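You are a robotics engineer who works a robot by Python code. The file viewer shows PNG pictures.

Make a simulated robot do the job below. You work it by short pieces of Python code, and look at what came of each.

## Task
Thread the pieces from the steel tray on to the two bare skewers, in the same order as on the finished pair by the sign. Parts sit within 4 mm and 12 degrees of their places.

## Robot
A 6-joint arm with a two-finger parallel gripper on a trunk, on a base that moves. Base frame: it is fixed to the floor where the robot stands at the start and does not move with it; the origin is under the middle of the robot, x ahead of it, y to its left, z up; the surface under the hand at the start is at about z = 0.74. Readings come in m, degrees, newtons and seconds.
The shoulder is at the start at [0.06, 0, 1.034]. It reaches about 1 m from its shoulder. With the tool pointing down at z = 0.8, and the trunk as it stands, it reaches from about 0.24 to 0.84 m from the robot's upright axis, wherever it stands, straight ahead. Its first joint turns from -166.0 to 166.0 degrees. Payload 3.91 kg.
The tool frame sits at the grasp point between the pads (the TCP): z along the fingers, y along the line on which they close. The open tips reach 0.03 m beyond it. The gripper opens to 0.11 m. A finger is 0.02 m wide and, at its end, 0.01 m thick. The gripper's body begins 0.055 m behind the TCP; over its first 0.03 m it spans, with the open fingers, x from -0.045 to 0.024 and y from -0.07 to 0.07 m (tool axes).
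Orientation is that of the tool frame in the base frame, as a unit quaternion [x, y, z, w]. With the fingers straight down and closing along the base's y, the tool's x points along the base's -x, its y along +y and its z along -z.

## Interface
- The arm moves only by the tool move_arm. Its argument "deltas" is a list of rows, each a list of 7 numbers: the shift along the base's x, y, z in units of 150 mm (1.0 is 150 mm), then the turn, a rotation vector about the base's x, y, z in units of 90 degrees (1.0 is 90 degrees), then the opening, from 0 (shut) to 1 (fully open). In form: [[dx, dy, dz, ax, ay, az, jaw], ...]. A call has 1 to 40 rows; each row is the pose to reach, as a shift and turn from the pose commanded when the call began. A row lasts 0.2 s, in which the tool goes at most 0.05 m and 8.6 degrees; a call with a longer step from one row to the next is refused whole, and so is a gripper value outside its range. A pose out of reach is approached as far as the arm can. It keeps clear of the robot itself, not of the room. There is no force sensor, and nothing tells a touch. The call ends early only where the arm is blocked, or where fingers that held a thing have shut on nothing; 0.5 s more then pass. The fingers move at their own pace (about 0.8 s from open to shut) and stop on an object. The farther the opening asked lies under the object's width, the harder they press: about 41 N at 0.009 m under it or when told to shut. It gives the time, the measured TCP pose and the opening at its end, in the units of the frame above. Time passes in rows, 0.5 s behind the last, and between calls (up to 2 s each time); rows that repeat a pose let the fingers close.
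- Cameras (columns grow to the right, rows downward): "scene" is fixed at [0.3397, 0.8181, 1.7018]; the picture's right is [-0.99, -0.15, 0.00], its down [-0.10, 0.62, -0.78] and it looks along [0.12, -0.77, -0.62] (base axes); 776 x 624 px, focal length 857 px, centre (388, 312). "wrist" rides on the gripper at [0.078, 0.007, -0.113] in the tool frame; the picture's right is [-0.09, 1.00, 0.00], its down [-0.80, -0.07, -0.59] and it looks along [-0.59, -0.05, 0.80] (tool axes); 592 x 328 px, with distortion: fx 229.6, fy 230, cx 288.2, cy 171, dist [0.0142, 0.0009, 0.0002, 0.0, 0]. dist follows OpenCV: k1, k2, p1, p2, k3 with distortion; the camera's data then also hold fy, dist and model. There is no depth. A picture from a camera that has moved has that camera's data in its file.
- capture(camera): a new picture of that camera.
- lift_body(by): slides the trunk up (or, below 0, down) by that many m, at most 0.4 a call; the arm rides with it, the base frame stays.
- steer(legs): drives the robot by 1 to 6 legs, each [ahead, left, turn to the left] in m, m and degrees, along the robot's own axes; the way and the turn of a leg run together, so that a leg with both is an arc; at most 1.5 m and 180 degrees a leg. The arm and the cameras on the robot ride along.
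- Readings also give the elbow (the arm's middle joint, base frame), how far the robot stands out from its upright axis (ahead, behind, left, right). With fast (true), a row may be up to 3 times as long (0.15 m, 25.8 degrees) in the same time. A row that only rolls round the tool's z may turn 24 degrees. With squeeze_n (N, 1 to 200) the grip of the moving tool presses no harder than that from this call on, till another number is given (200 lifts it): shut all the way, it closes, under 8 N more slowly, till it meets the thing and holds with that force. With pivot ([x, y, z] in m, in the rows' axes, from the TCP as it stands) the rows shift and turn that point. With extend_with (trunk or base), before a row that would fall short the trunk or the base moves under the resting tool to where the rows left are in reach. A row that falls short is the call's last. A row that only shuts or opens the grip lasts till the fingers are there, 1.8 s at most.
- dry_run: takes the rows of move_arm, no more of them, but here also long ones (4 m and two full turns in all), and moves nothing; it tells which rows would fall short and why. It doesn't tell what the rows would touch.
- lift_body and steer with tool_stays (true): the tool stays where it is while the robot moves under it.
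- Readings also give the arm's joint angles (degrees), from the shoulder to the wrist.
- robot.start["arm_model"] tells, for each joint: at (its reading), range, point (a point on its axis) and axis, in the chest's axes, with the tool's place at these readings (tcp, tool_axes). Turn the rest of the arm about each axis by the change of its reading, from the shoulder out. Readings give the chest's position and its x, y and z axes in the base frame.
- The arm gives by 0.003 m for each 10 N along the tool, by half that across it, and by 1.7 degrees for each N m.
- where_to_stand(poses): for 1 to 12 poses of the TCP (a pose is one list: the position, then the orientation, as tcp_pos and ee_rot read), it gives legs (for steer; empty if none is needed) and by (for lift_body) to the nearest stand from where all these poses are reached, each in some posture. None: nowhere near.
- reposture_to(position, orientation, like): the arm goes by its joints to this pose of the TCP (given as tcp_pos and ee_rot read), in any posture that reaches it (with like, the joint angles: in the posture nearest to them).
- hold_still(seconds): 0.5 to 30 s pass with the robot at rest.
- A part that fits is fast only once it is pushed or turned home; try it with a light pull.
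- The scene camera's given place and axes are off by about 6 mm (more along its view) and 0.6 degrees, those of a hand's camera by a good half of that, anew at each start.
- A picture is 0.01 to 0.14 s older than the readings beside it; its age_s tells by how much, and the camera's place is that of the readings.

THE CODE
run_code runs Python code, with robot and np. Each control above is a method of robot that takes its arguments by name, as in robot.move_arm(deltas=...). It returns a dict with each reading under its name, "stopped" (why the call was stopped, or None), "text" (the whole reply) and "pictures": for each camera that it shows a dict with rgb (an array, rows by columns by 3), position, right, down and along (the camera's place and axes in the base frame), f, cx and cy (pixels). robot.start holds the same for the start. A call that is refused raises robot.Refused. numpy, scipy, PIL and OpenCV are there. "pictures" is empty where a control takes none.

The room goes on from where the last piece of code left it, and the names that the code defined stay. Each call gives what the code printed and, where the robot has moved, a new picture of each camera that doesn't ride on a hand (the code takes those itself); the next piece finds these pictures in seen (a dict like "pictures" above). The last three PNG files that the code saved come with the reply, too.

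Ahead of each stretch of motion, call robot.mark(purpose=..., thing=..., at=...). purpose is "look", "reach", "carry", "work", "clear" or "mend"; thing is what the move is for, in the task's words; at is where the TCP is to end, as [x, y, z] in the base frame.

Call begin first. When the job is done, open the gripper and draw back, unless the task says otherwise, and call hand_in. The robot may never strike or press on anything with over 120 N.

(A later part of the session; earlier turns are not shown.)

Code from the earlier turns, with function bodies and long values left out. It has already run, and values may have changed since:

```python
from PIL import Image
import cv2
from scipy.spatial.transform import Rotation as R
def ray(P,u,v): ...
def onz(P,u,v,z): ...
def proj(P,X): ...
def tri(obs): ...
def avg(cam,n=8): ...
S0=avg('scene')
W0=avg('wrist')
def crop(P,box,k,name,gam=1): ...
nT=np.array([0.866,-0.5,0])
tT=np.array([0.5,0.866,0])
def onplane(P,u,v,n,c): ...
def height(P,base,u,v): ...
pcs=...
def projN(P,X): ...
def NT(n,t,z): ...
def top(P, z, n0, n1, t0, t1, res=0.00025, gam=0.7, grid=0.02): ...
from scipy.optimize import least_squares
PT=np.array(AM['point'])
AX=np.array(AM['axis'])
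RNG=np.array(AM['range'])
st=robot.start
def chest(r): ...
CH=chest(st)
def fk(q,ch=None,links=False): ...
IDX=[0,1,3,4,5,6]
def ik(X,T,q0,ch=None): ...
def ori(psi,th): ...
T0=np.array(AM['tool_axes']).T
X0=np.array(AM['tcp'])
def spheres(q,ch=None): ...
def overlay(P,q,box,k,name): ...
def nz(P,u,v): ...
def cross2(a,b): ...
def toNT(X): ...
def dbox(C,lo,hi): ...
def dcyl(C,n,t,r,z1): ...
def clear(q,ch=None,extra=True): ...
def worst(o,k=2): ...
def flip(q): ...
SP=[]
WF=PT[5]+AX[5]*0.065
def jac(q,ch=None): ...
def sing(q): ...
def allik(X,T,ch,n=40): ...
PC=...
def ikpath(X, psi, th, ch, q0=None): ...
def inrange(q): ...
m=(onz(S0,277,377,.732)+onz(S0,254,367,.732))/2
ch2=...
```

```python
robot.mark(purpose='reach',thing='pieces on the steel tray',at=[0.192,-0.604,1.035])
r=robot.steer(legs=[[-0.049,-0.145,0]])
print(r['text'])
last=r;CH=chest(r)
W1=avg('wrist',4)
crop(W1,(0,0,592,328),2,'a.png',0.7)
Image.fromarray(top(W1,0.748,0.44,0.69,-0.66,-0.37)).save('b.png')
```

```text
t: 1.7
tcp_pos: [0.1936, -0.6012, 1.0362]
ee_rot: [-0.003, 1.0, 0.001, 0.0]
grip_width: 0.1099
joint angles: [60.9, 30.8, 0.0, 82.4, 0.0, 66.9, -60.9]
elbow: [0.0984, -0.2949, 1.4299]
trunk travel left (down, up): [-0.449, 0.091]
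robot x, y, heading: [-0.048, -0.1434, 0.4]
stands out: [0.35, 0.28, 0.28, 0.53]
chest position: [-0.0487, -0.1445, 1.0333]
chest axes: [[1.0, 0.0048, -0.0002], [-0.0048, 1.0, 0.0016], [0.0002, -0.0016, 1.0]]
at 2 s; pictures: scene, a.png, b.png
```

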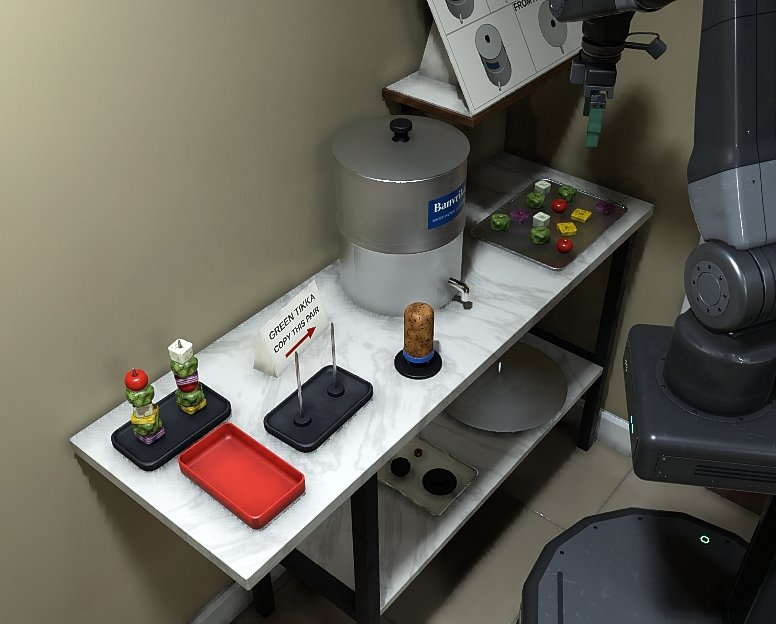

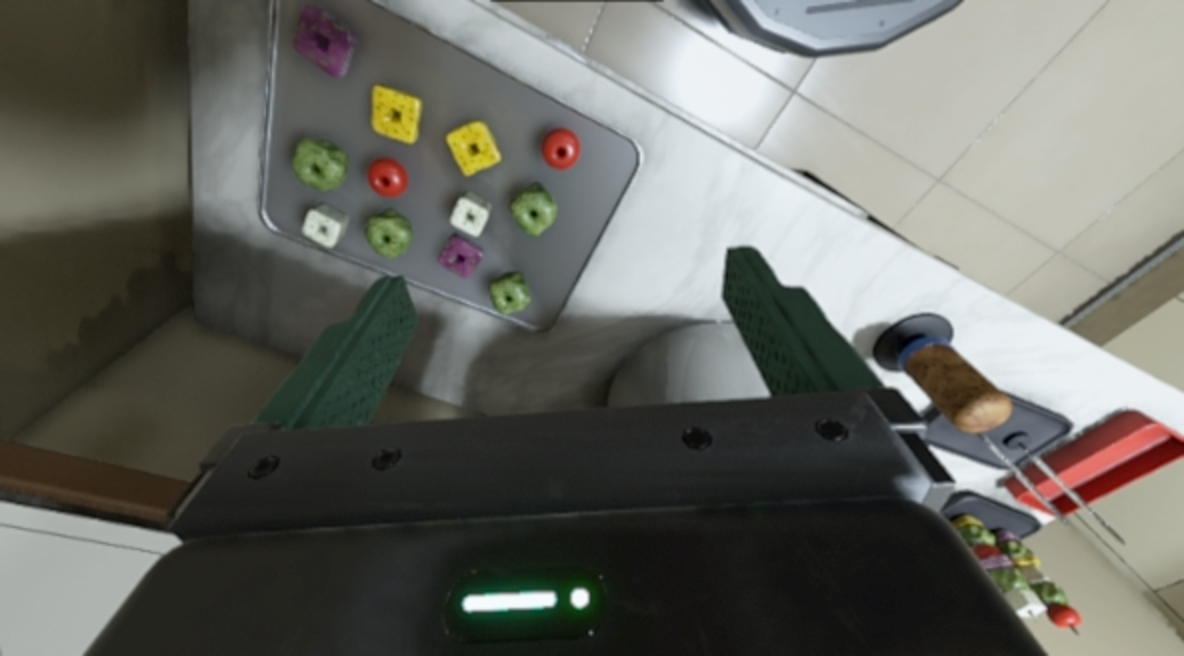

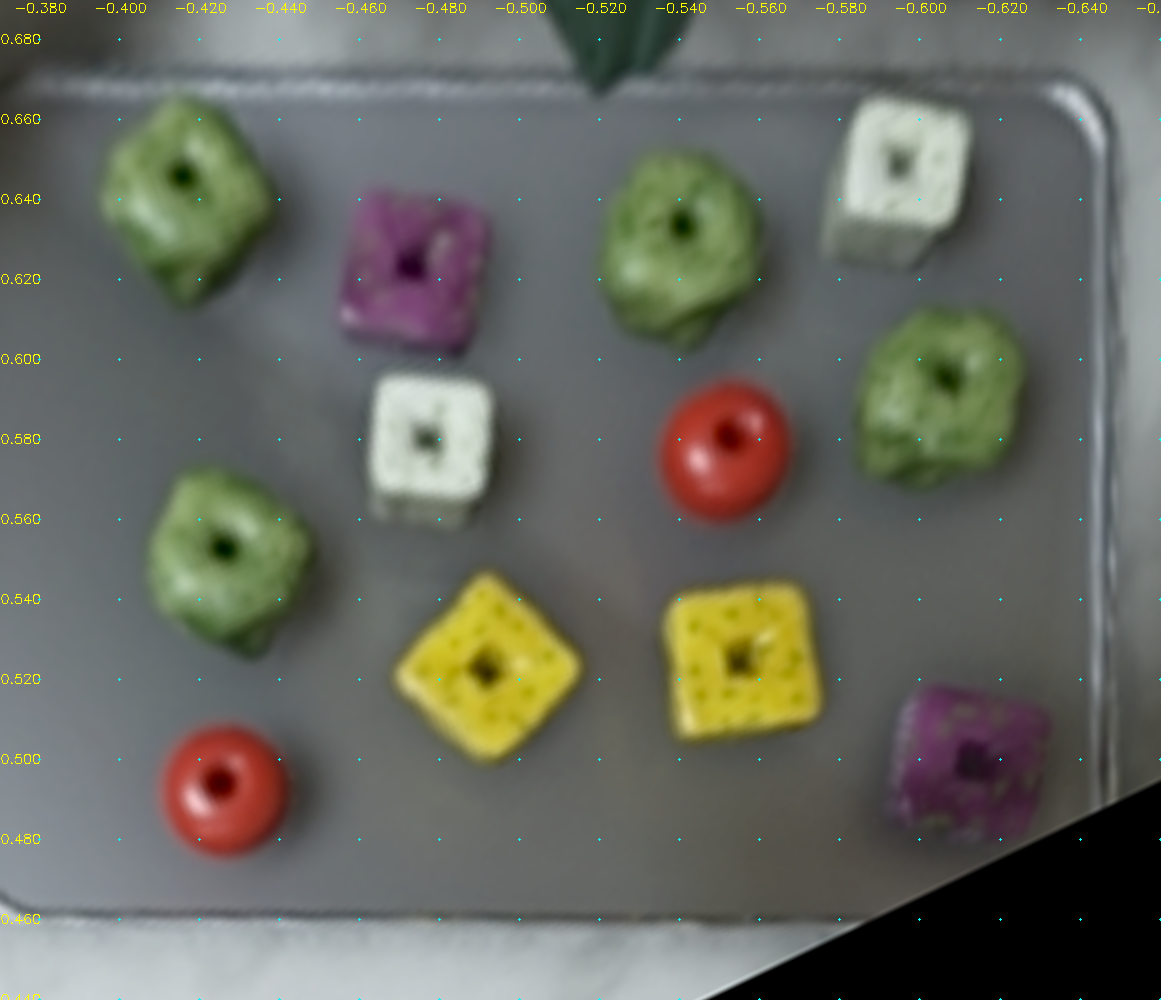

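```python
from scipy.interpolate import CubicSpline, BSpline
TH=35
cs,sn=np.cos(np.radians(TH)),np.sin(np.radians(TH))
HT=np.array([cs,0,sn]);UT=np.array([sn,0,-cs])
QT=np.array([0,0,.03])-0.0045*HT-0.01*sn*UT   # on the hole's axis, level with the fingers' lowest corner
cmdX=np.array(last['tcp_pos']);cmdT=R.from_quat(last['ee_rot']).as_matrix()
def pose(n,t,z,psi,th=TH):
    T=ori(psi,th);return NT(n,t,z)-T@QT,T
def state_of(X,T):
    Q=toNT(X+T@QT);y=T[:,1]
    psi=np.degrees(np.arctan2(y[1],y[0]))+90+30
    return np.r_[Q,(psi+180)%360-180,np.degrees(np.arccos(-T[2,2]))]
LOG=[]
def rows_of(states):
    rows=[]
    for s in states:
        X,T=pose(*s[:5])
        rows.append([*((X-cmdX)/0.15),*(R.from_matrix(T@cmdT.T).as_rotvec()/(np.pi/2)),float(np.clip(s[5]/0.11,0,1))])
    return [[float(v) for v in r_] for r_ in rows]
def curve(ctrl,vmax=0.044,wmax=7.8,acc=0.3,v0=0.0,v1=0.0):
    # smooth B-spline through control states [n,t,z,psi,th,opening], timed with gentle ramps
    ctrl=np.array(ctrl,float);m=len(ctrl);k=min(3,m-1)
    kn=np.r_[[0]*k,np.linspace(0,1,m-k+1),[1]*k];u=np.linspace(0,1,400);Sx=BSpline(kn,ctrl,k)(u)
    Ps=[pose(*s[:5]) for s in Sx]
    d=[max(np.linalg.norm(b[0]-a[0])/vmax,np.degrees(R.from_matrix(b[1]@a[1].T).magnitude())/wmax,1e-9) for a,b in zip(Ps,Ps[1:])]
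    L=np.r_[0,np.cumsum(d)];Lm=(L[1:]+L[:-1])/2
    v=np.minimum(1,np.minimum(np.sqrt(v0**2+2*acc*Lm),np.sqrt(v1**2+2*acc*(L[-1]-Lm))))
    tt=np.r_[0,np.cumsum(np.array(d)/v)];N=int(np.ceil(tt[-1]))
    return [np.array([np.interp(x,tt,Sx[:,j]) for j in range(6)]) for x in np.linspace(0,tt[-1],N+1)[1:]]
def check(states,show=False):
    q=np.array(last['joint angles']);best={};sg=[];ok=True;qs=[q]
    for i,s in enumerate(states):
        q,e=ik(*pose(*s[:5]),q);ok&=bool(e<1e-4 and inrange(q));sg.append(sing(q));qs.append(q)
        o=clear(q)
        for k,v in o.items():
            if k not in best or v[0]<best[k][0]:best[k]=(v[0],f'{v[1]}@{i}')
        if show:print(i,s.round(3),q.round(0),sg[-1],worst(o))
    print(len(states),'rows; ok',ok,'sing',min(sg),'max dq',np.abs(np.diff(qs,axis=0)).max(0).round(0),worst(best,4))
    return ok
def go(states,**kw):
    global cmdX,cmdT,last,cur,CH
    r=robot.move_arm(deltas=rows_of(states),**kw)
    last=r;CH=chest(r)
    cmdX,cmdT=pose(*states[-1][:5]);cur=np.array(states[-1],float)
    X=np.array(r['tcp_pos']);T=R.from_quat(r['ee_rot']).as_matrix()
    LOG.append((cur.copy(),X-cmdX,R.from_matrix(T@cmdT.T).as_rotvec()))
    print('t',r['t'],'stopped',r['stopped'],'err mm',(toNT(X-cmdX)*1000).round(1),'deg',np.degrees(toNT(LOG[-1][2])).round(2),'grip',r['grip_width'],'q',r['joint angles'],'chest z',r['chest position'][2])
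    if r['stopped']:print(r['text'])
    return r
cur=np.r_[state_of(cmdX,cmdT),0.11];print(cur)
cur[4]=0
sts=curve([cur,[.48,-.56,.90,-120,22,.07],[.497,-.6125,.82,-104,35,.046],[.497,-.6125,.775,-104,35,.046]])
check(sts,True)
print(robot.dry_run(deltas=rows_of(sts))['text'])
```

```text
[   0.4742   -0.4203    1.0041 -149.6562    0.1146    0.11  ]
0 [   0.474   -0.426    1.    -148.418    0.919    0.108] [ 61.  32.   0.  82.  -1.  67. -62.] 0.1505 [('shelf', 0.068, 'wrist'), ('filt', 0.181, 'body')]
1 [   0.475   -0.44     0.989 -145.328    3.219    0.104] [ 62.  34.   0.  81.  -3.  67. -65.] 0.1486 [('shelf', 0.06, 'wrist'), ('filt', 0.184, 'body')]
2 [   0.477   -0.463    0.971 -140.368    6.929    0.097] [ 62.  37.   0.  79.  -7.  66. -68.] 0.1449 [('shelf', 0.049, 'wrist'), ('wall', 0.189, 'body')]
3 [   0.479   -0.491    0.947 -134.17    11.596    0.089] [ 63.  41.   0.  78. -13.  64. -72.] 0.1391 [('shelf', 0.038, 'wrist'), ('wall', 0.167, 'cam')]
4 [   0.481   -0.518    0.922 -127.958   16.314    0.08 ] [ 63.  45.   0.  77. -19.  60. -75.] 0.1317 [('shelf', 0.032, 'wrist'), ('wall', 0.147, 'cam')]
5 [   0.484   -0.544    0.896 -121.767   21.058    0.072] [ 63.  49.   0.  77. -26.  56. -76.] 0.1217 [('shelf', 0.03, 'wrist'), ('wall', 0.129, 'cam')]
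6 [   0.488   -0.569    0.867 -115.6     25.833    0.063] [ 64.  53.   0.  78. -34.  50. -75.] 0.1082 [('shelf', 0.035, 'wrist'), ('wall', 0.116, 'cam')]
7 [   0.492   -0.593    0.833 -109.529   30.592    0.054] [ 65.  57.   0.  80. -45.  44. -72.] 0.0912 [('shelf', 0.044, 'flange'), ('wall', 0.105, 'cam')]
8 [   0.496   -0.607    0.802 -105.525   33.773    0.048] [ 66.  61.   0.  80. -55.  40. -66.] 0.0786 [('shelf', 0.046, 'wrist'), ('table', 0.092, 'body')]
9 [   0.497   -0.612    0.782 -104.136   34.89     0.046] [ 66.  64.   0.  81. -60.  38. -62.] 0.0735 [('shelf', 0.05, 'flange'), ('table', 0.07, 'body')]
10 [   0.497   -0.612    0.775 -104.      35.       0.046] [ 67.  64.   0.  81. -61.  37. -61.] 0.0723 [('shelf', 0.052, 'flange'), ('table', 0.062, 'body')]
11 rows; ok True sing 0.0723 max dq [ 1.  4.  0.  1. 11.  6.  6.] [('shelf', 0.03, 'wrist@5'), ('table', 0.062, 'body@10'), ('wall', 0.098, 'cam@10'), ('filt', 0.141, 'wrist@6')]
every row is in reach
at 2 s; pictures: scene
```

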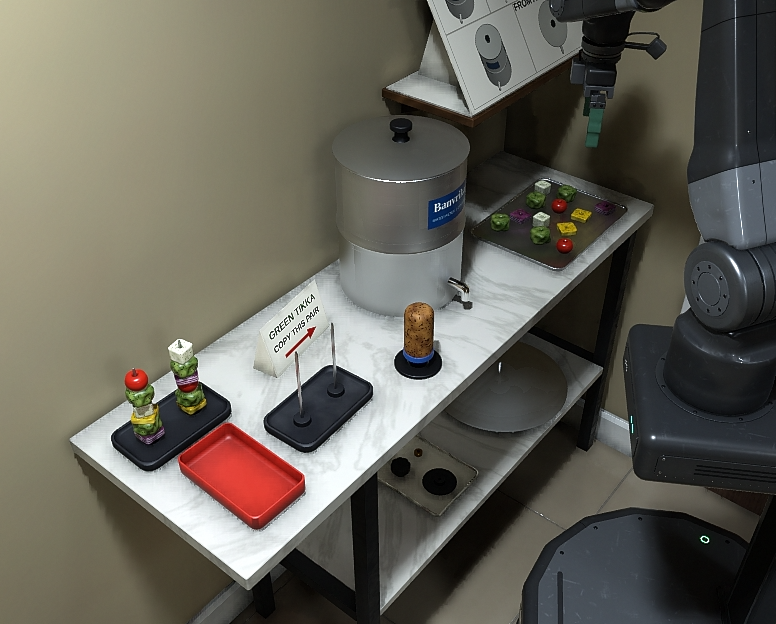

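```python
sts=curve([cur,[.455,-.55,.90,-110,20,.07],[.497,-.6125,.82,-104,35,.046],[.497,-.6125,.775,-104,35,.046]])
assert check(sts)
def mark(p,thing,s): robot.mark(purpose=p,thing=thing,at=[float(v) for v in pose(*s[:5])[0]])
mark('reach','onion piece',[.497,-.6125,.738,-104,35])
r=go(sts,squeeze_n=14)
W2=avg('wrist',4);S2=avg('scene',3)
crop(W2,(0,0,592,328),2.5,'a.png',0.7)
Image.fromarray(top(W2,0.748,0.44,0.69,-0.68,-0.45)).save('b.png')
```

```text
12 rows; ok True sing 0.0723 max dq [ 1.  5.  0.  1. 11.  6.  6.] [('shelf', 0.047, 'wrist@5'), ('table', 0.062, 'body@11'), ('wall', 0.098, 'cam@11'), ('filt', 0.147, 'wrist@7')]
t 4.7 stopped None err mm [ 0.8  0.3 -0.6] deg [ 0.09  0.15 -0.02] grip 0.07 q [66.6, 64.3, 0.0, 81.0, -61.4, 37.2, -61.0] chest z 1.0349
at 6 s; pictures: scene, a.png, b.png
```

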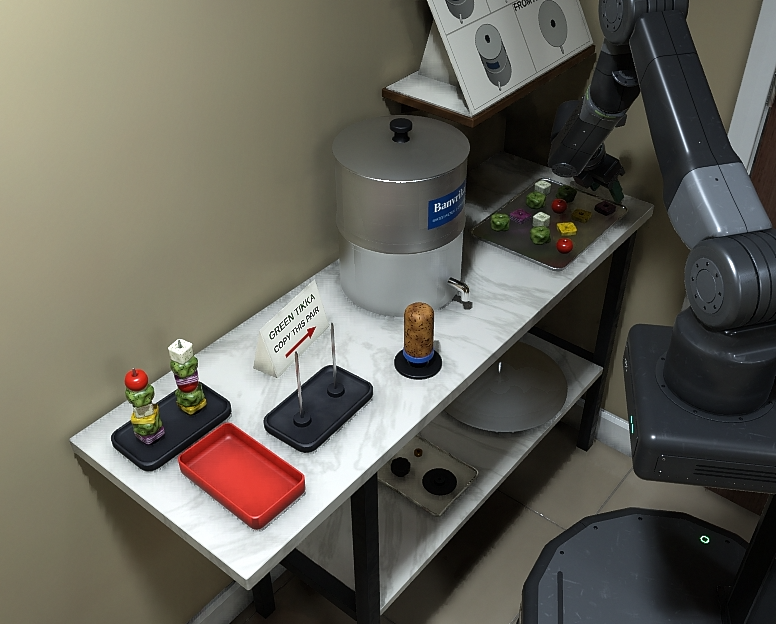

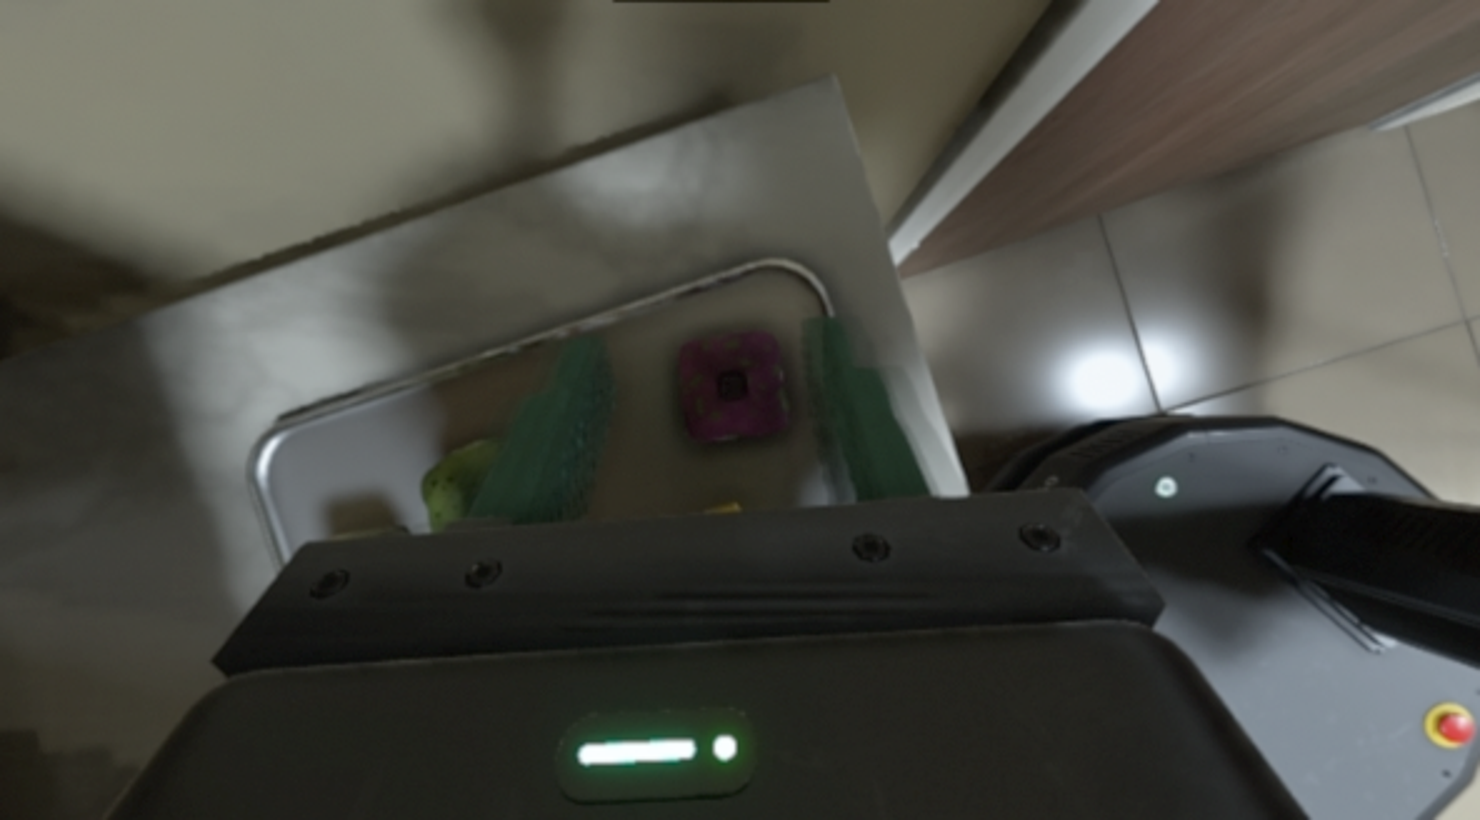

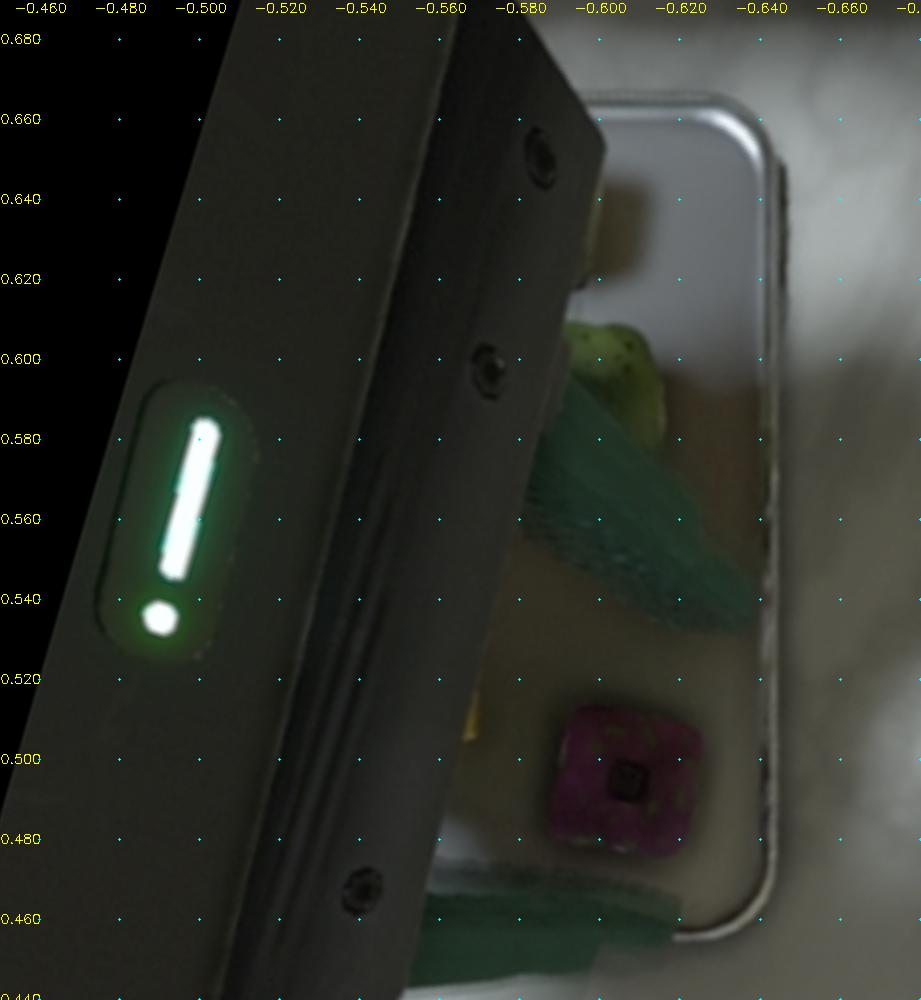

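```python
W2=avg('wrist',6)
print(robot.capture(camera='wrist')['text'])
crop(W2,(220,90,380,220),8,'a.png',0.5)
crop(W1,(120,0,330,170),7,'b.png',0.7)
crop(W1,(430,140,592,328),6,'c.png',0.8)
```

```text
taken
at 6 s; pictures: a.png, b.png, c.png
```

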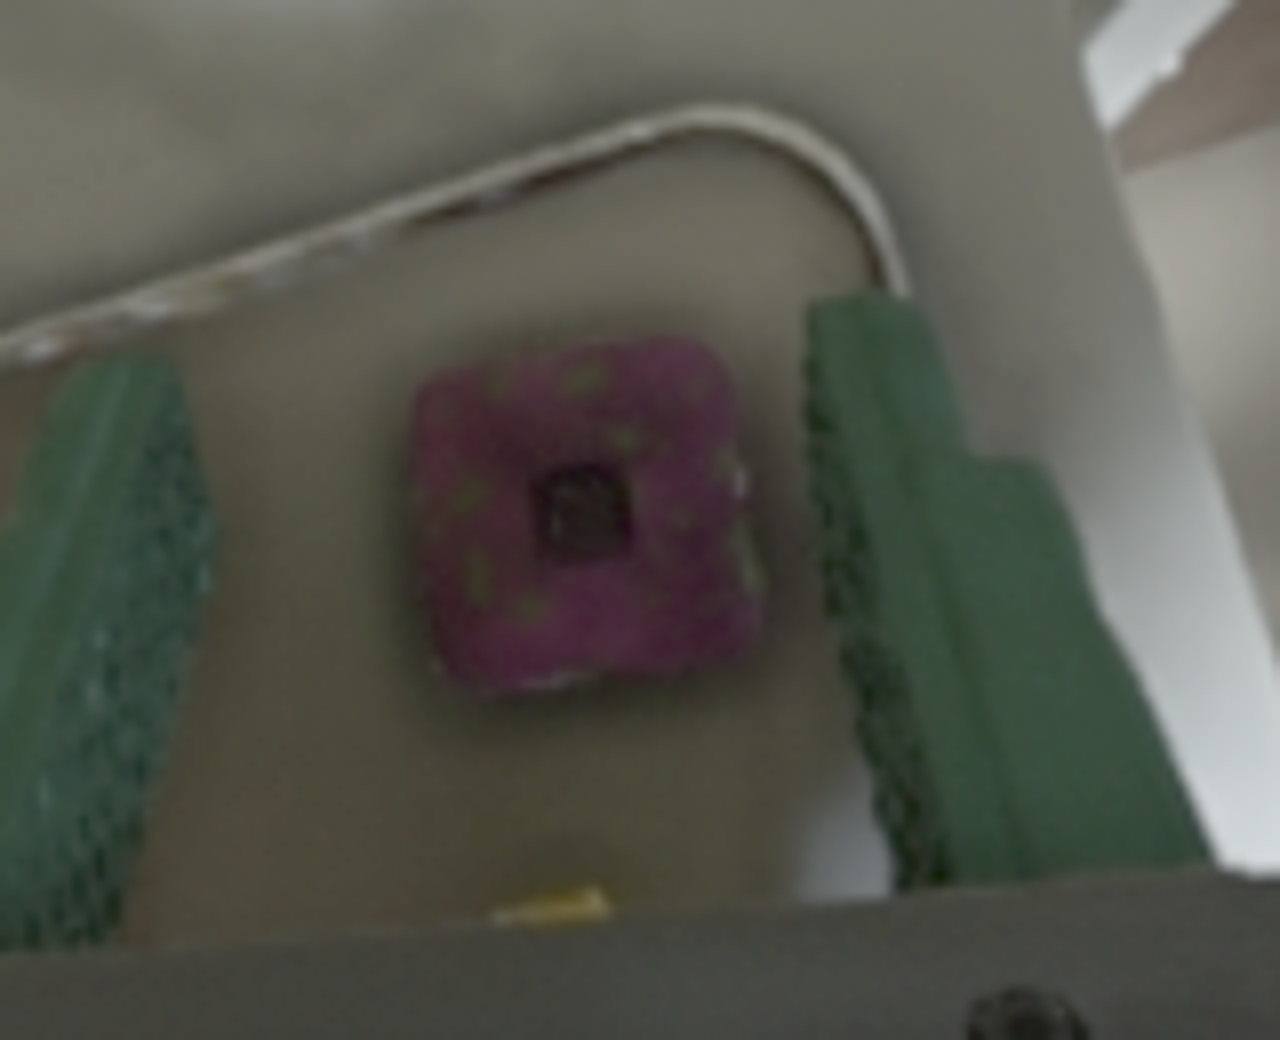

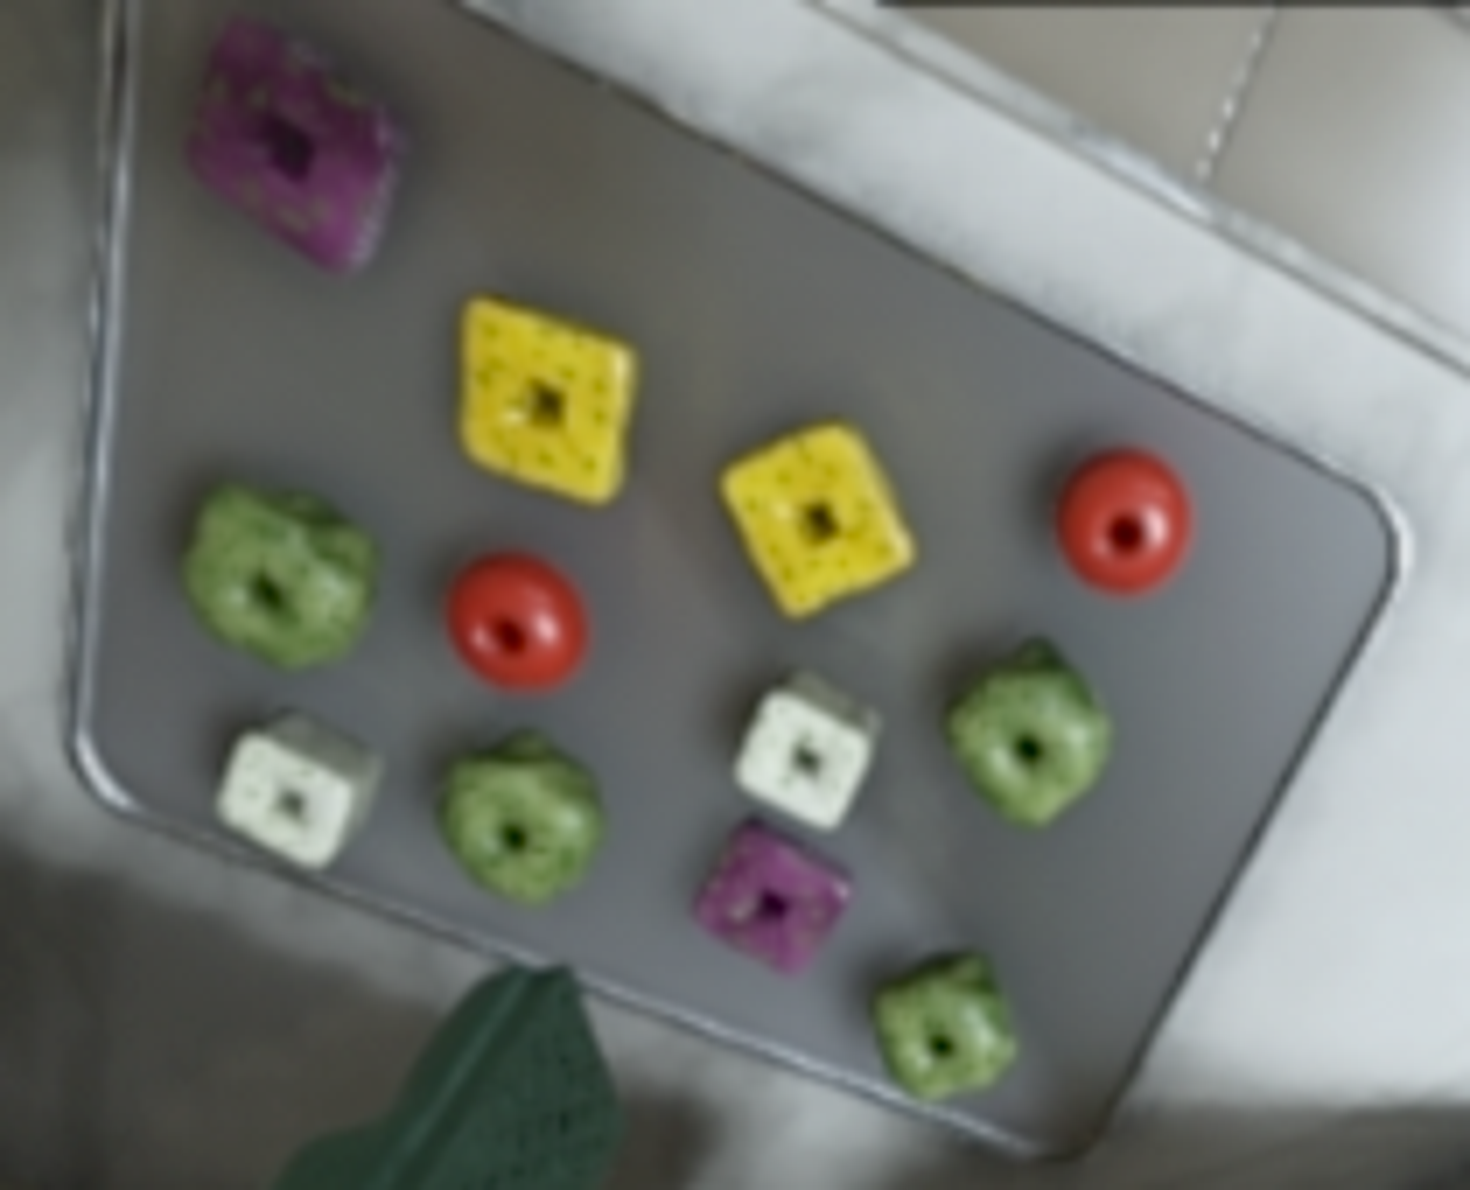

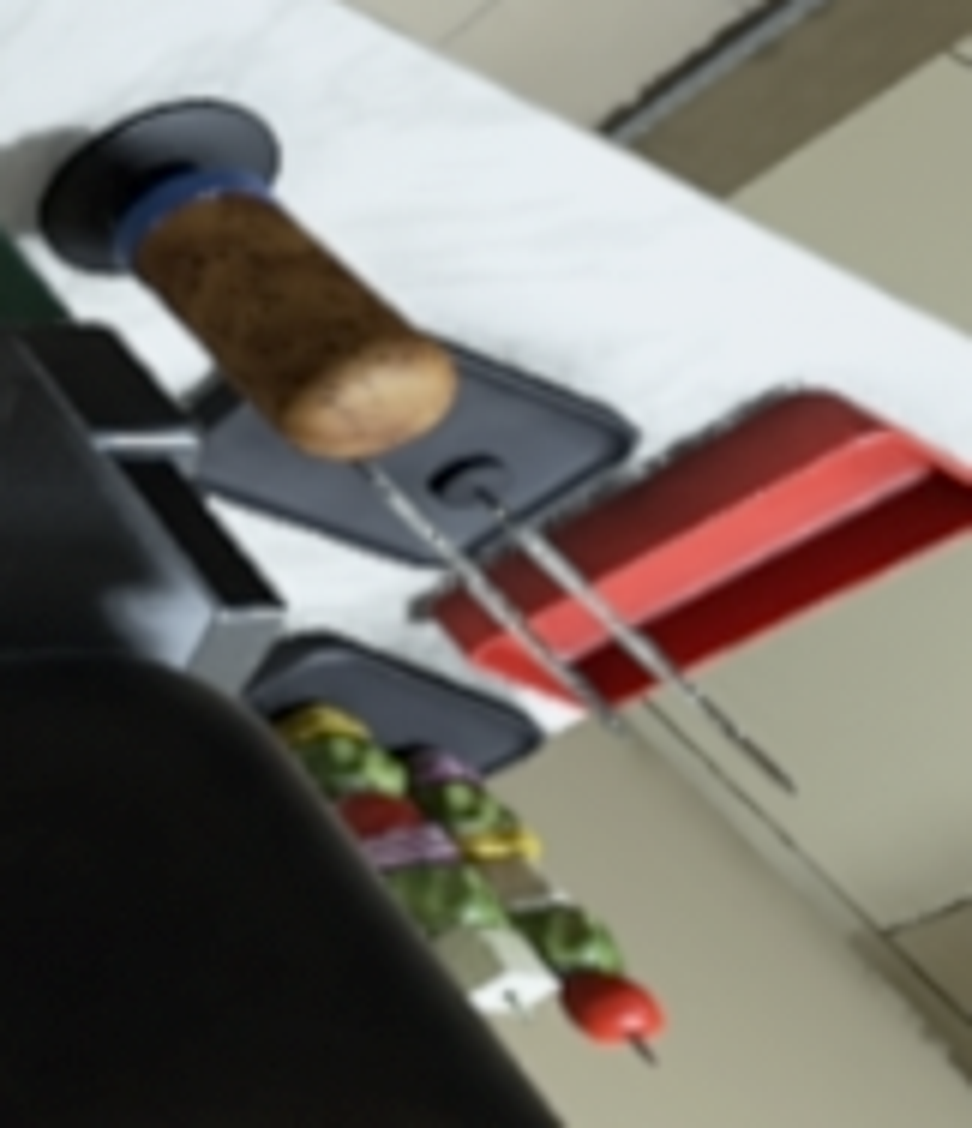

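```python
def camR(P): return np.c_[P['right'],P['down'],P['along']]
Tr=R.from_quat(st['ee_rot']).as_matrix()
hs=[(R.from_quat(r_['ee_rot']).as_matrix(),np.array(r_['tcp_pos']),P) for r_,P in ((st,W0),(last,W2))]
for T_,X_,P in hs:print(T_.T@(P['position']-X_),R.from_matrix(T_.T@camR(P)).as_rotvec())
HP=np.mean([T_.T@(P['position']-X_) for T_,X_,P in hs],0);HR=R.from_matrix([T_.T@camR(P) for T_,X_,P in hs]).mean().as_matrix()
VIEWS=dict(S=S0,W0=W0,W1=W1,W2=W2)
OBS=[]
def add(v,box,k,**pts):
    for n,(a,b) in pts.items():OBS.append((v,n,box[0]+a/k,box[1]+b/k))
add('S',(460,150),6,**{n:p[:2] for n,p in pcs.items() if n!='g4'})
add('W0',(0,0),6,red1=(1099,317),yel1=(836,311),yel2=(546,192),pur1=(876,679),whi1=(856,533),whi2=(392,573),red2=(549,413),g1=(1054,521),g2=(1044,803),g3=(601,606),g4=(315,372))
add('W1',(120,0),7,red1=(1126,533),yel1=(819,521),yel2=(546,404),pur1=(772,906),pur2=(289,150),whi1=(806,760),whi2=(291,803),red2=(511,636),g1=(1027,749),g2=(940,1045),g3=(515,837),g4=(266,594))
add('W2',(220,90),8,pur2=(582,512))
add('W1',(430,140),6,At=(794,792),Bt=(626,737),Ab=(476,486),mAt=(656,1062))
add('S',(260,310),8,At=(288,333),Bt=(575,100),Ab=(338,855),Bb=(606,625))
add('S',(110,325),8,mAt=(188,345))
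add('S',(0,0),1,c2=(248,586));add('W0',(0,0),2,c2=(1140,402))
add('S',(460,150),6,c3=(1165,330));add('W2',(0,0),2.5,c3=(833,73))
FING=[((.01,-.055,.03),110+365/4,100+152/4),((-.01,-.055,.03),110+397/4,100+240/4),((.01,.055,.03),110+1015/4,100+98/4),((-.01,.055,.03),110+1005/4,100+195/4)]
def shifted(P,d):
    Q=dict(P);Rc=camR(P);Q['position']=P['position']+Rc@d[:3];Rn=Rc@cv2.Rodrigues(np.array(d[3:6],float))[0]
    Q['right'],Q['down'],Q['along']=Rn.T;return Q
PT0=dict(W0,position=HP,right=HR[:,0],down=HR[:,1],along=HR[:,2])
for p,u,v in FING:print(proj(PT0,p)-[u,v])
def ba(verbose=True):
    global dH,dS,PTS,dV
    names=[n for n in dict.fromkeys(o[1] for o in OBS) if sum(o[1]==n for o in OBS)>1]
    wv=[v for v in VIEWS if v!='S']
    x0=np.r_[np.zeros(12+6*len(wv)),np.concatenate([tri([(VIEWS[v],u,w_) for v,m,u,w_ in OBS if m==n])[0] for n in names])]
    o0=12+6*len(wv);ob=[o for o in OBS if o[1] in names]
    def res(x):
        C={'S':shifted(S0,x[6:12])}
        for i,v in enumerate(wv):C[v]=shifted(shifted(VIEWS[v],x[12+6*i:18+6*i]),x[:6])
        Pn={n:x[o0+3*i:o0+3*i+3] for i,n in enumerate(names)}
        e=[(proj(C[v],Pn[n])-[u,w_])/0.5 for v,n,u,w_ in ob]
        Pt=shifted(PT0,x[:6]);e+=[(proj(Pt,p)-[u,v])/1.0 for p,u,v in FING]
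        e+=[x[:3]/.003,x[3:6]/np.radians(.35),x[6:9]/[.006,.006,.01],x[9:12]/np.radians(.6)]
        e+=[x[12:o0]/np.tile([.0007]*3+[np.radians(.13)]*3,len(wv))]
        for a,b in (('At','Ab'),('Bt','Bb')):
            if a in Pn and b in Pn:e.append((Pn[a]-Pn[b])[:2]/.001)
        e.append([(Pn['c2'][2]-Pn['c3'][2])/.0005,(Pn['At'][2]-Pn['Bt'][2])/.0005])
        return np.concatenate(e)
    s=least_squares(res,x0,x_scale=0.001,loss='soft_l1');x=s.x;sd=np.sqrt(np.diag(np.linalg.inv(s.jac.T@s.jac)))
    dH,dS=x[:6],x[6:12];PTS={n:x[o0+3*i:o0+3*i+3] for i,n in enumerate(names)};dV={v:x[12+6*i:18+6*i] for i,v in enumerate(wv)}
    print('hand',dH[:3]*1000,np.degrees(dH[3:]),'scene',dS[:3]*1000,np.degrees(dS[3:]),'rms',np.sqrt(np.mean(s.fun**2)))
    print([(o[:2],(s.fun[2*i:2*i+2]*.5).round(1)) for i,o in enumerate(ob) if np.abs(s.fun[2*i:2*i+2]).max()>1.6])
    if verbose:
        for i,n in enumerate(names):print(n,toNT(PTS[n]),(sd[o0+3*i:o0+3*i+3]*1000).round(1))
ba()
```

```text
[ 0.0795  0.0063 -0.115 ] [-0.4799 -0.5243  1.5958]
[ 0.0784  0.0092 -0.1134] [-0.4818 -0.5256  1.5964]
[ 5.8133 -4.3356]
[ 5.7656 -2.261 ]
[ 3.6369 -3.6877]
[ 2.8642 -2.1133]
hand [ 2.0167 -1.7623  1.6444] [0.223  0.2803 0.3129] scene [-1.7037 -0.6643  5.4205] [-0.12    0.1468  0.2689] rms 0.49976277229931176
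[]
red1 [ 0.4856 -0.4231  0.7618] [1.3 1.2 2.6]
yel1 [ 0.5172 -0.4885  0.7471] [1.4 1.4 2.8]
yel2 [ 0.5182 -0.5515  0.7491] [1.3 2.  3.5]
pur1 [ 0.6153 -0.4698  0.7502] [1.8 1.9 3. ]
pur2 [ 0.4918 -0.6079  0.7506] [1.  1.1 2.6]
whi1 [ 0.5673 -0.4733  0.7621] [1.4 1.5 2.8]
whi2 [ 0.6325 -0.5866  0.7604] [1.6 2.5 3.2]
red2 [ 0.5677 -0.5456  0.7615] [1.4 1.9 3. ]
g1 [ 0.541  -0.4251  0.7633] [1.4 1.3 2.6]
g2 [ 0.629  -0.4152  0.7638] [1.8 1.8 3. ]
g3 [ 0.6171 -0.534   0.7634] [1.6 2.  3. ]
g4 [ 0.5825 -0.5984  0.7603] [1.5 2.7 3.9]
At [0.5659 0.2397 0.8883] [3.6 4.2 2.4]
Bt [0.569  0.1589 0.8883] [3.2 3.7 2.4]
Ab [0.5658 0.2394 0.7553] [3.7 4.2 2.9]
mAt [0.7199 0.4063 0.8882] [5.  5.  3.1]
c2 [0.4317 0.4883 0.7312] [4.5 5.5 2.5]
c3 [ 0.4231 -0.7022  0.7313] [1.8 1.6 2.5]
at 6 s; pictures: none, as the robot has not moved
```

```python
HP=np.array([0.078,0.007,-0.113]);PT0['position']=HP
ba()
def shot(n=5):
    P=avg('wrist',n);Pt=shifted(PT0,dH);Q=dict(P,raw=P,state=cur.copy())
    Q['position']=cmdX+cmdT@Pt['position'];Q['right'],Q['down'],Q['along']=(cmdT@camR(Pt)).T
    Tc=camR(P)@HR.T;print('camera-derived pose - commanded: mm',(toNT(P['position']-Tc@HP-cmdX)*1000).round(1),'deg',np.degrees(toNT(R.from_matrix(Tc@cmdT.T).as_rotvec())).round(2))
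    return Q
def local(P,z,name,half=0.035,c=None,gam=0.55,marks=()):
    # top view round the hand: 0.1 mm a pixel, up = +n, left = +t
    n,t=c if c is not None else P['state'][:2]
    im=top(P,z,n-half,n+half,t-half,t+half,res=0.0001,gam=gam,grid=0);m=int(round(half/0.0001))
    for i in range(-m//50*50+50,m,50):
        for j in range(-m//50*50+50,m,50):cv2.circle(im,(m+i,m+j),1,(0,255,255),-1)
    cv2.drawMarker(im,(m,m),(0,255,255),cv2.MARKER_CROSS,14,1)
    for a,b in marks:cv2.circle(im,(int(m-(b-t)*1e4),int(m-(a-n)*1e4)),6,(255,255,0),1)
    if name:Image.fromarray(im).save(name)
    return im
C=shot();print(cur)
local(C,0.7505,'a.png')
local(C,0.775+0.0115,'b.png',half=.045)
```

```text
hand [ 2.6835 -1.8758  0.298 ] [0.2123 0.2756 0.3002] scene [-1.3803 -0.5916  4.5647] [-0.1075  0.158   0.2563] rms 0.4922766998669146
[]
red1 [ 0.4846 -0.423   0.7628] [1.3 1.2 2.5]
yel1 [ 0.5163 -0.4883  0.7481] [1.3 1.4 2.7]
yel2 [ 0.5173 -0.5514  0.7501] [1.3 2.  3.4]
pur1 [ 0.6144 -0.4696  0.7512] [1.7 1.9 3. ]
pur2 [ 0.4911 -0.6078  0.7515] [1.  1.1 2.5]
whi1 [ 0.5664 -0.4731  0.7631] [1.4 1.5 2.7]
whi2 [ 0.6317 -0.5864  0.7614] [1.6 2.5 3.2]
red2 [ 0.5668 -0.5454  0.7625] [1.4 1.9 3. ]
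g1 [ 0.5401 -0.4249  0.7643] [1.4 1.3 2.6]
g2 [ 0.6281 -0.415   0.7648] [1.7 1.8 2.9]
g3 [ 0.6163 -0.5338  0.7644] [1.5 2.  2.9]
g4 [ 0.5816 -0.5983  0.7613] [1.5 2.7 3.9]
At [0.5649 0.2399 0.8893] [3.5 4.1 2.4]
Bt [0.568  0.1592 0.8893] [3.1 3.7 2.4]
Ab [0.5648 0.2397 0.7562] [3.6 4.1 2.9]
mAt [0.7188 0.4065 0.8892] [4.9 5.  3. ]
c2 [0.4306 0.4885 0.7322] [4.4 5.4 2.4]
c3 [ 0.4222 -0.7023  0.7323] [1.8 1.6 2.4]
camera-derived pose - commanded: mm [-1.3  0.9 -0. ] deg [ 0.15  0.14 -0.05]
[   0.497    -0.6125    0.775  -104.       35.        0.046 ]
at 6 s; pictures: a.png, b.png
```

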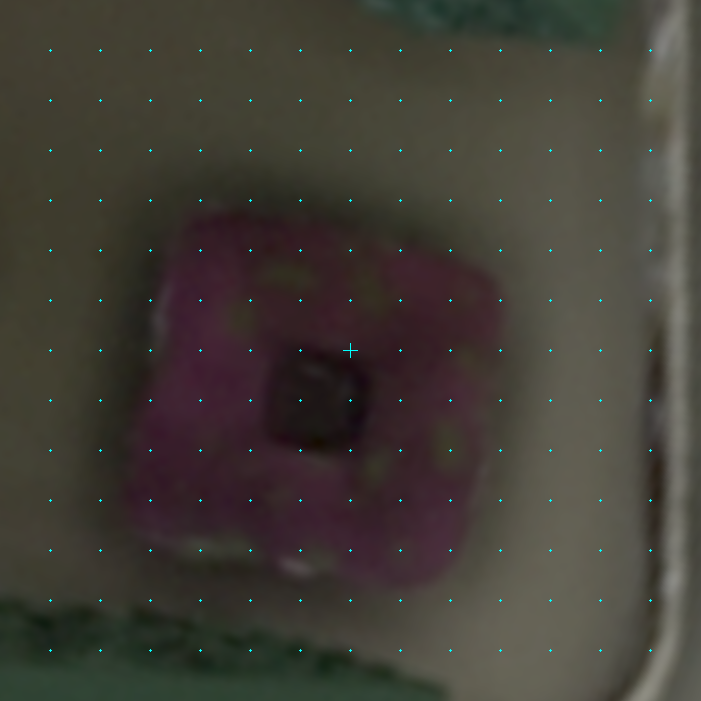

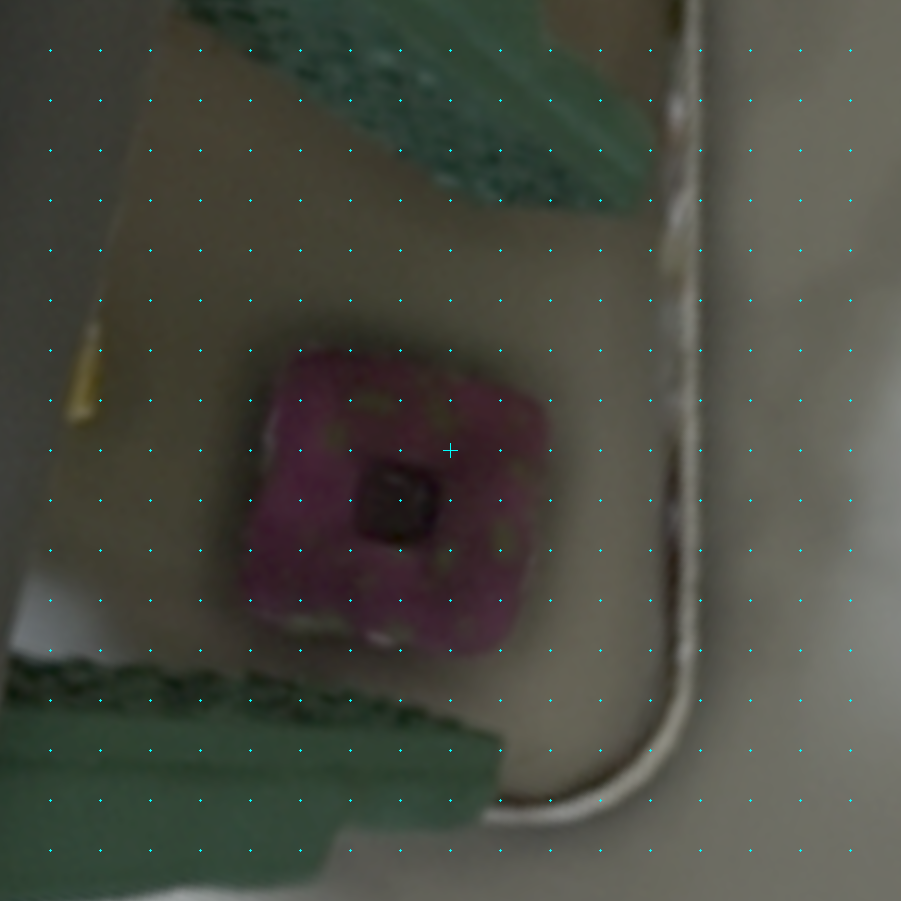

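```python
g=[.4919,-.6093,.7400,-101.5,35,.044]
sts=curve([cur,[*g[:2],.765,*g[3:]],g],acc=0.18)
for s in sts:s[5]=.044
assert check(sts)
mark('reach','onion piece',g)
r=go(sts,squeeze_n=200)
C1=shot();a=local(C1,0.7505,None)
def shut(f=10):
    s=cur.copy();s[5]=0;return go([s],squeeze_n=f)
if r['stopped'] is None and r['grip_width']<.047:
    r=shut()
C2=shot();b=local(C2,0.7505,None)
Image.fromarray(np.hstack([a,b])).save('a.png')
crop(avg('scene',4),(560,150,660,240),10,'b.png',0.5)
```

```text
5 rows; ok True sing 0.0631 max dq [0. 1. 0. 1. 3. 1. 2.] [('table', 0.027, 'body@4'), ('shelf', 0.055, 'flange@0'), ('wall', 0.098, 'cam@0'), ('filt', 0.167, 'wrist@0')]
t 7.2 stopped None err mm [-0.2  1.2  4.3] deg [-0.14  0.   -0.04] grip 0.0437 q [67.6, 66.9, 0.0, 83.2, -70.1, 33.6, -54.1] chest z 1.0356
camera-derived pose - commanded: mm [-0.9  1.7  4. ] deg [-0.14 -0.04 -0.1 ]
t 8.6 stopped None err mm [-0.4  2.   3.7] deg [-0.32  0.05 -0.31] grip 0.0335 q [67.7, 66.9, 0.0, 83.3, -70.2, 33.5, -54.0] chest z 1.0353
camera-derived pose - commanded: mm [-2.4  1.9  5.7] deg [-0.11 -0.04 -0.07]
at 9 s; pictures: scene, a.png, b.png
```

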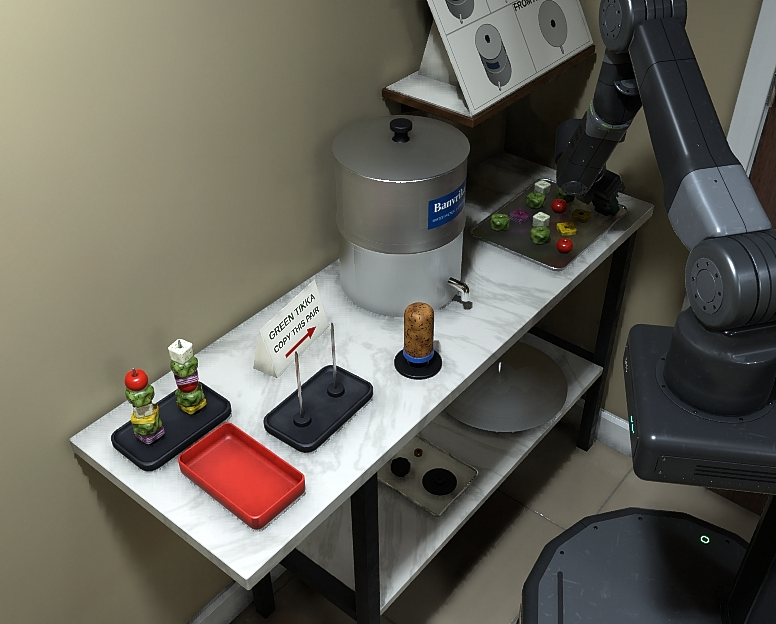

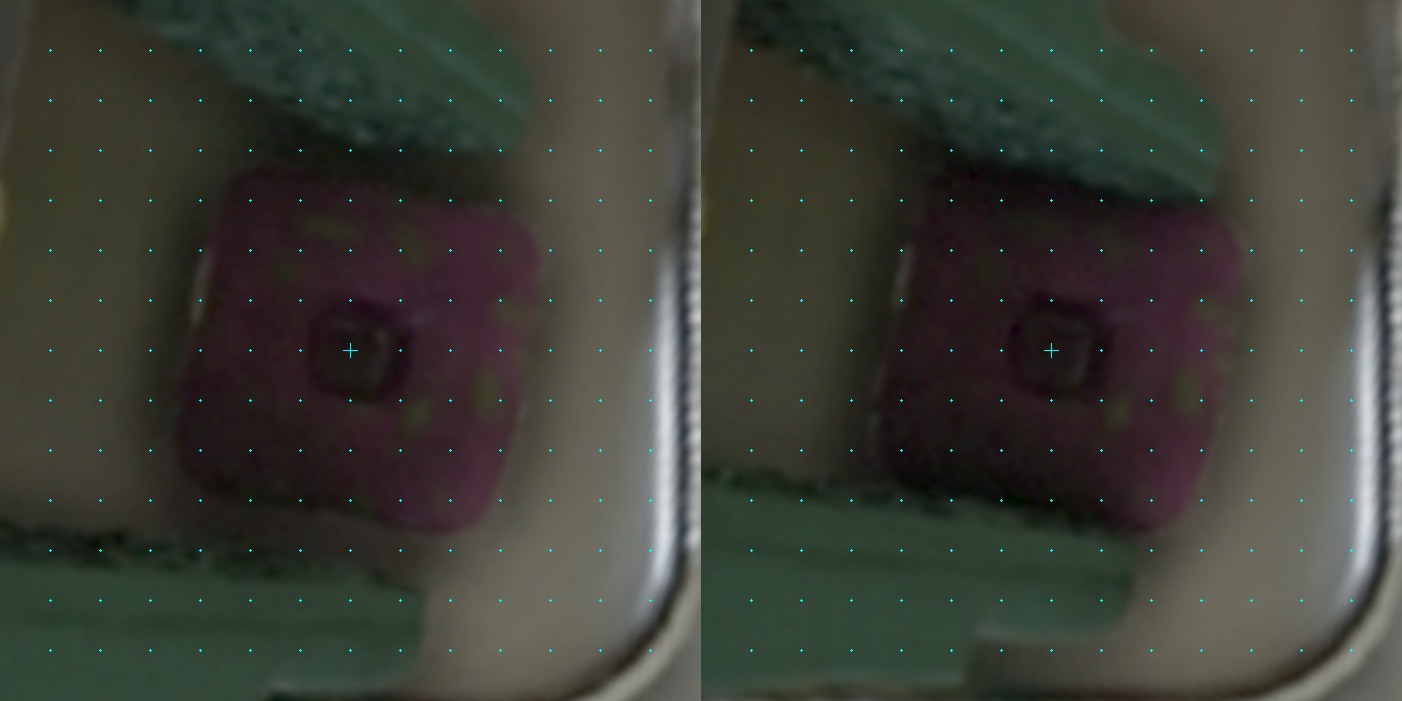

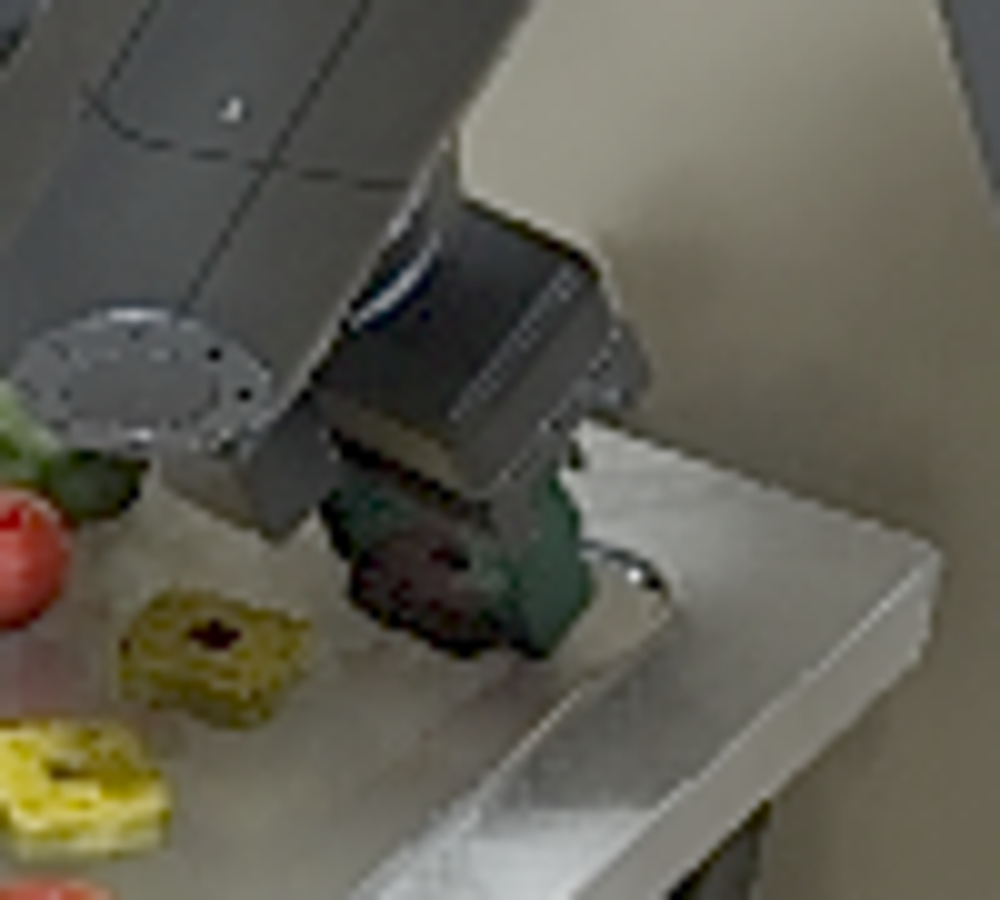

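```python
SC=shifted(S0,dS)
Sn=avg('scene',8);Sn.update({k:SC[k] for k in ('position','right','down','along')})
def draw(P,box,k,name,lines,gam=0.5):
    im=np.array(Image.fromarray(((P['rgb']/255.)**gam*255).astype(np.uint8)).crop(box).resize(((box[2]-box[0])*k,(box[3]-box[1])*k),Image.BICUBIC))
    for L_,col in lines:
        uv=((projN(P,np.array(L_))-box[:2])*k).round().astype(np.int32);cv2.polylines(im,[uv],False,col,1)
    Image.fromarray(im).save(name)
Xa=cmdX+NT(-.001,.0017,.0044)
ln=[]
for y in (.0168,.0268,-.0168):ln.append(([Xa+cmdT@p for p in ([-.01,y,0],[-.01,y,.03],[.01,y,.03],[.01,y,0])],(255,255,0)))
ln.append(([Xa+cmdT@p for p in ([-.045,-.03,-.085],[-.045,-.03,-.055],[-.045,.03,-.055],[-.045,.03,-.085])],(255,0,0)))
h=cmdT@HT;y=cmdT[:,1]
for z in (.7505,.7375):ln.append(([NT(.4912,-.6083,z)+.0168*(a*h+b*y) for a,b in ((1,1),(1,-1),(-1,-1),(-1,1),(1,1))],(0,255,255)))
draw(Sn,(560,165,640,235),14,'a.png',ln)
for qq,s in (([66.6,64.3,0,81,-61.4,37.2,-61],LOG[0][0]),([67.6,66.9,0,83.2,-70.1,33.6,-54.1],LOG[1][0])):
    print(toNT(fk(qq)[0]-pose(*s[:5])[0])*1000, ik(*pose(*s[:5]),qq)[0]-qq)
crop(C2,(0,0,592,328),2.5,'b.png',0.6)
```

```text
[-1.4628  1.7399  1.9047] [ 0.0674  0.3561  0.     -0.4186 -0.1249 -0.0804  0.0664]
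[-0.7279  2.5374  6.2257] [ 0.2085  0.8144  0.     -0.7676  0.2924 -0.282  -0.4713]
at 9 s; pictures: a.png, b.png
```

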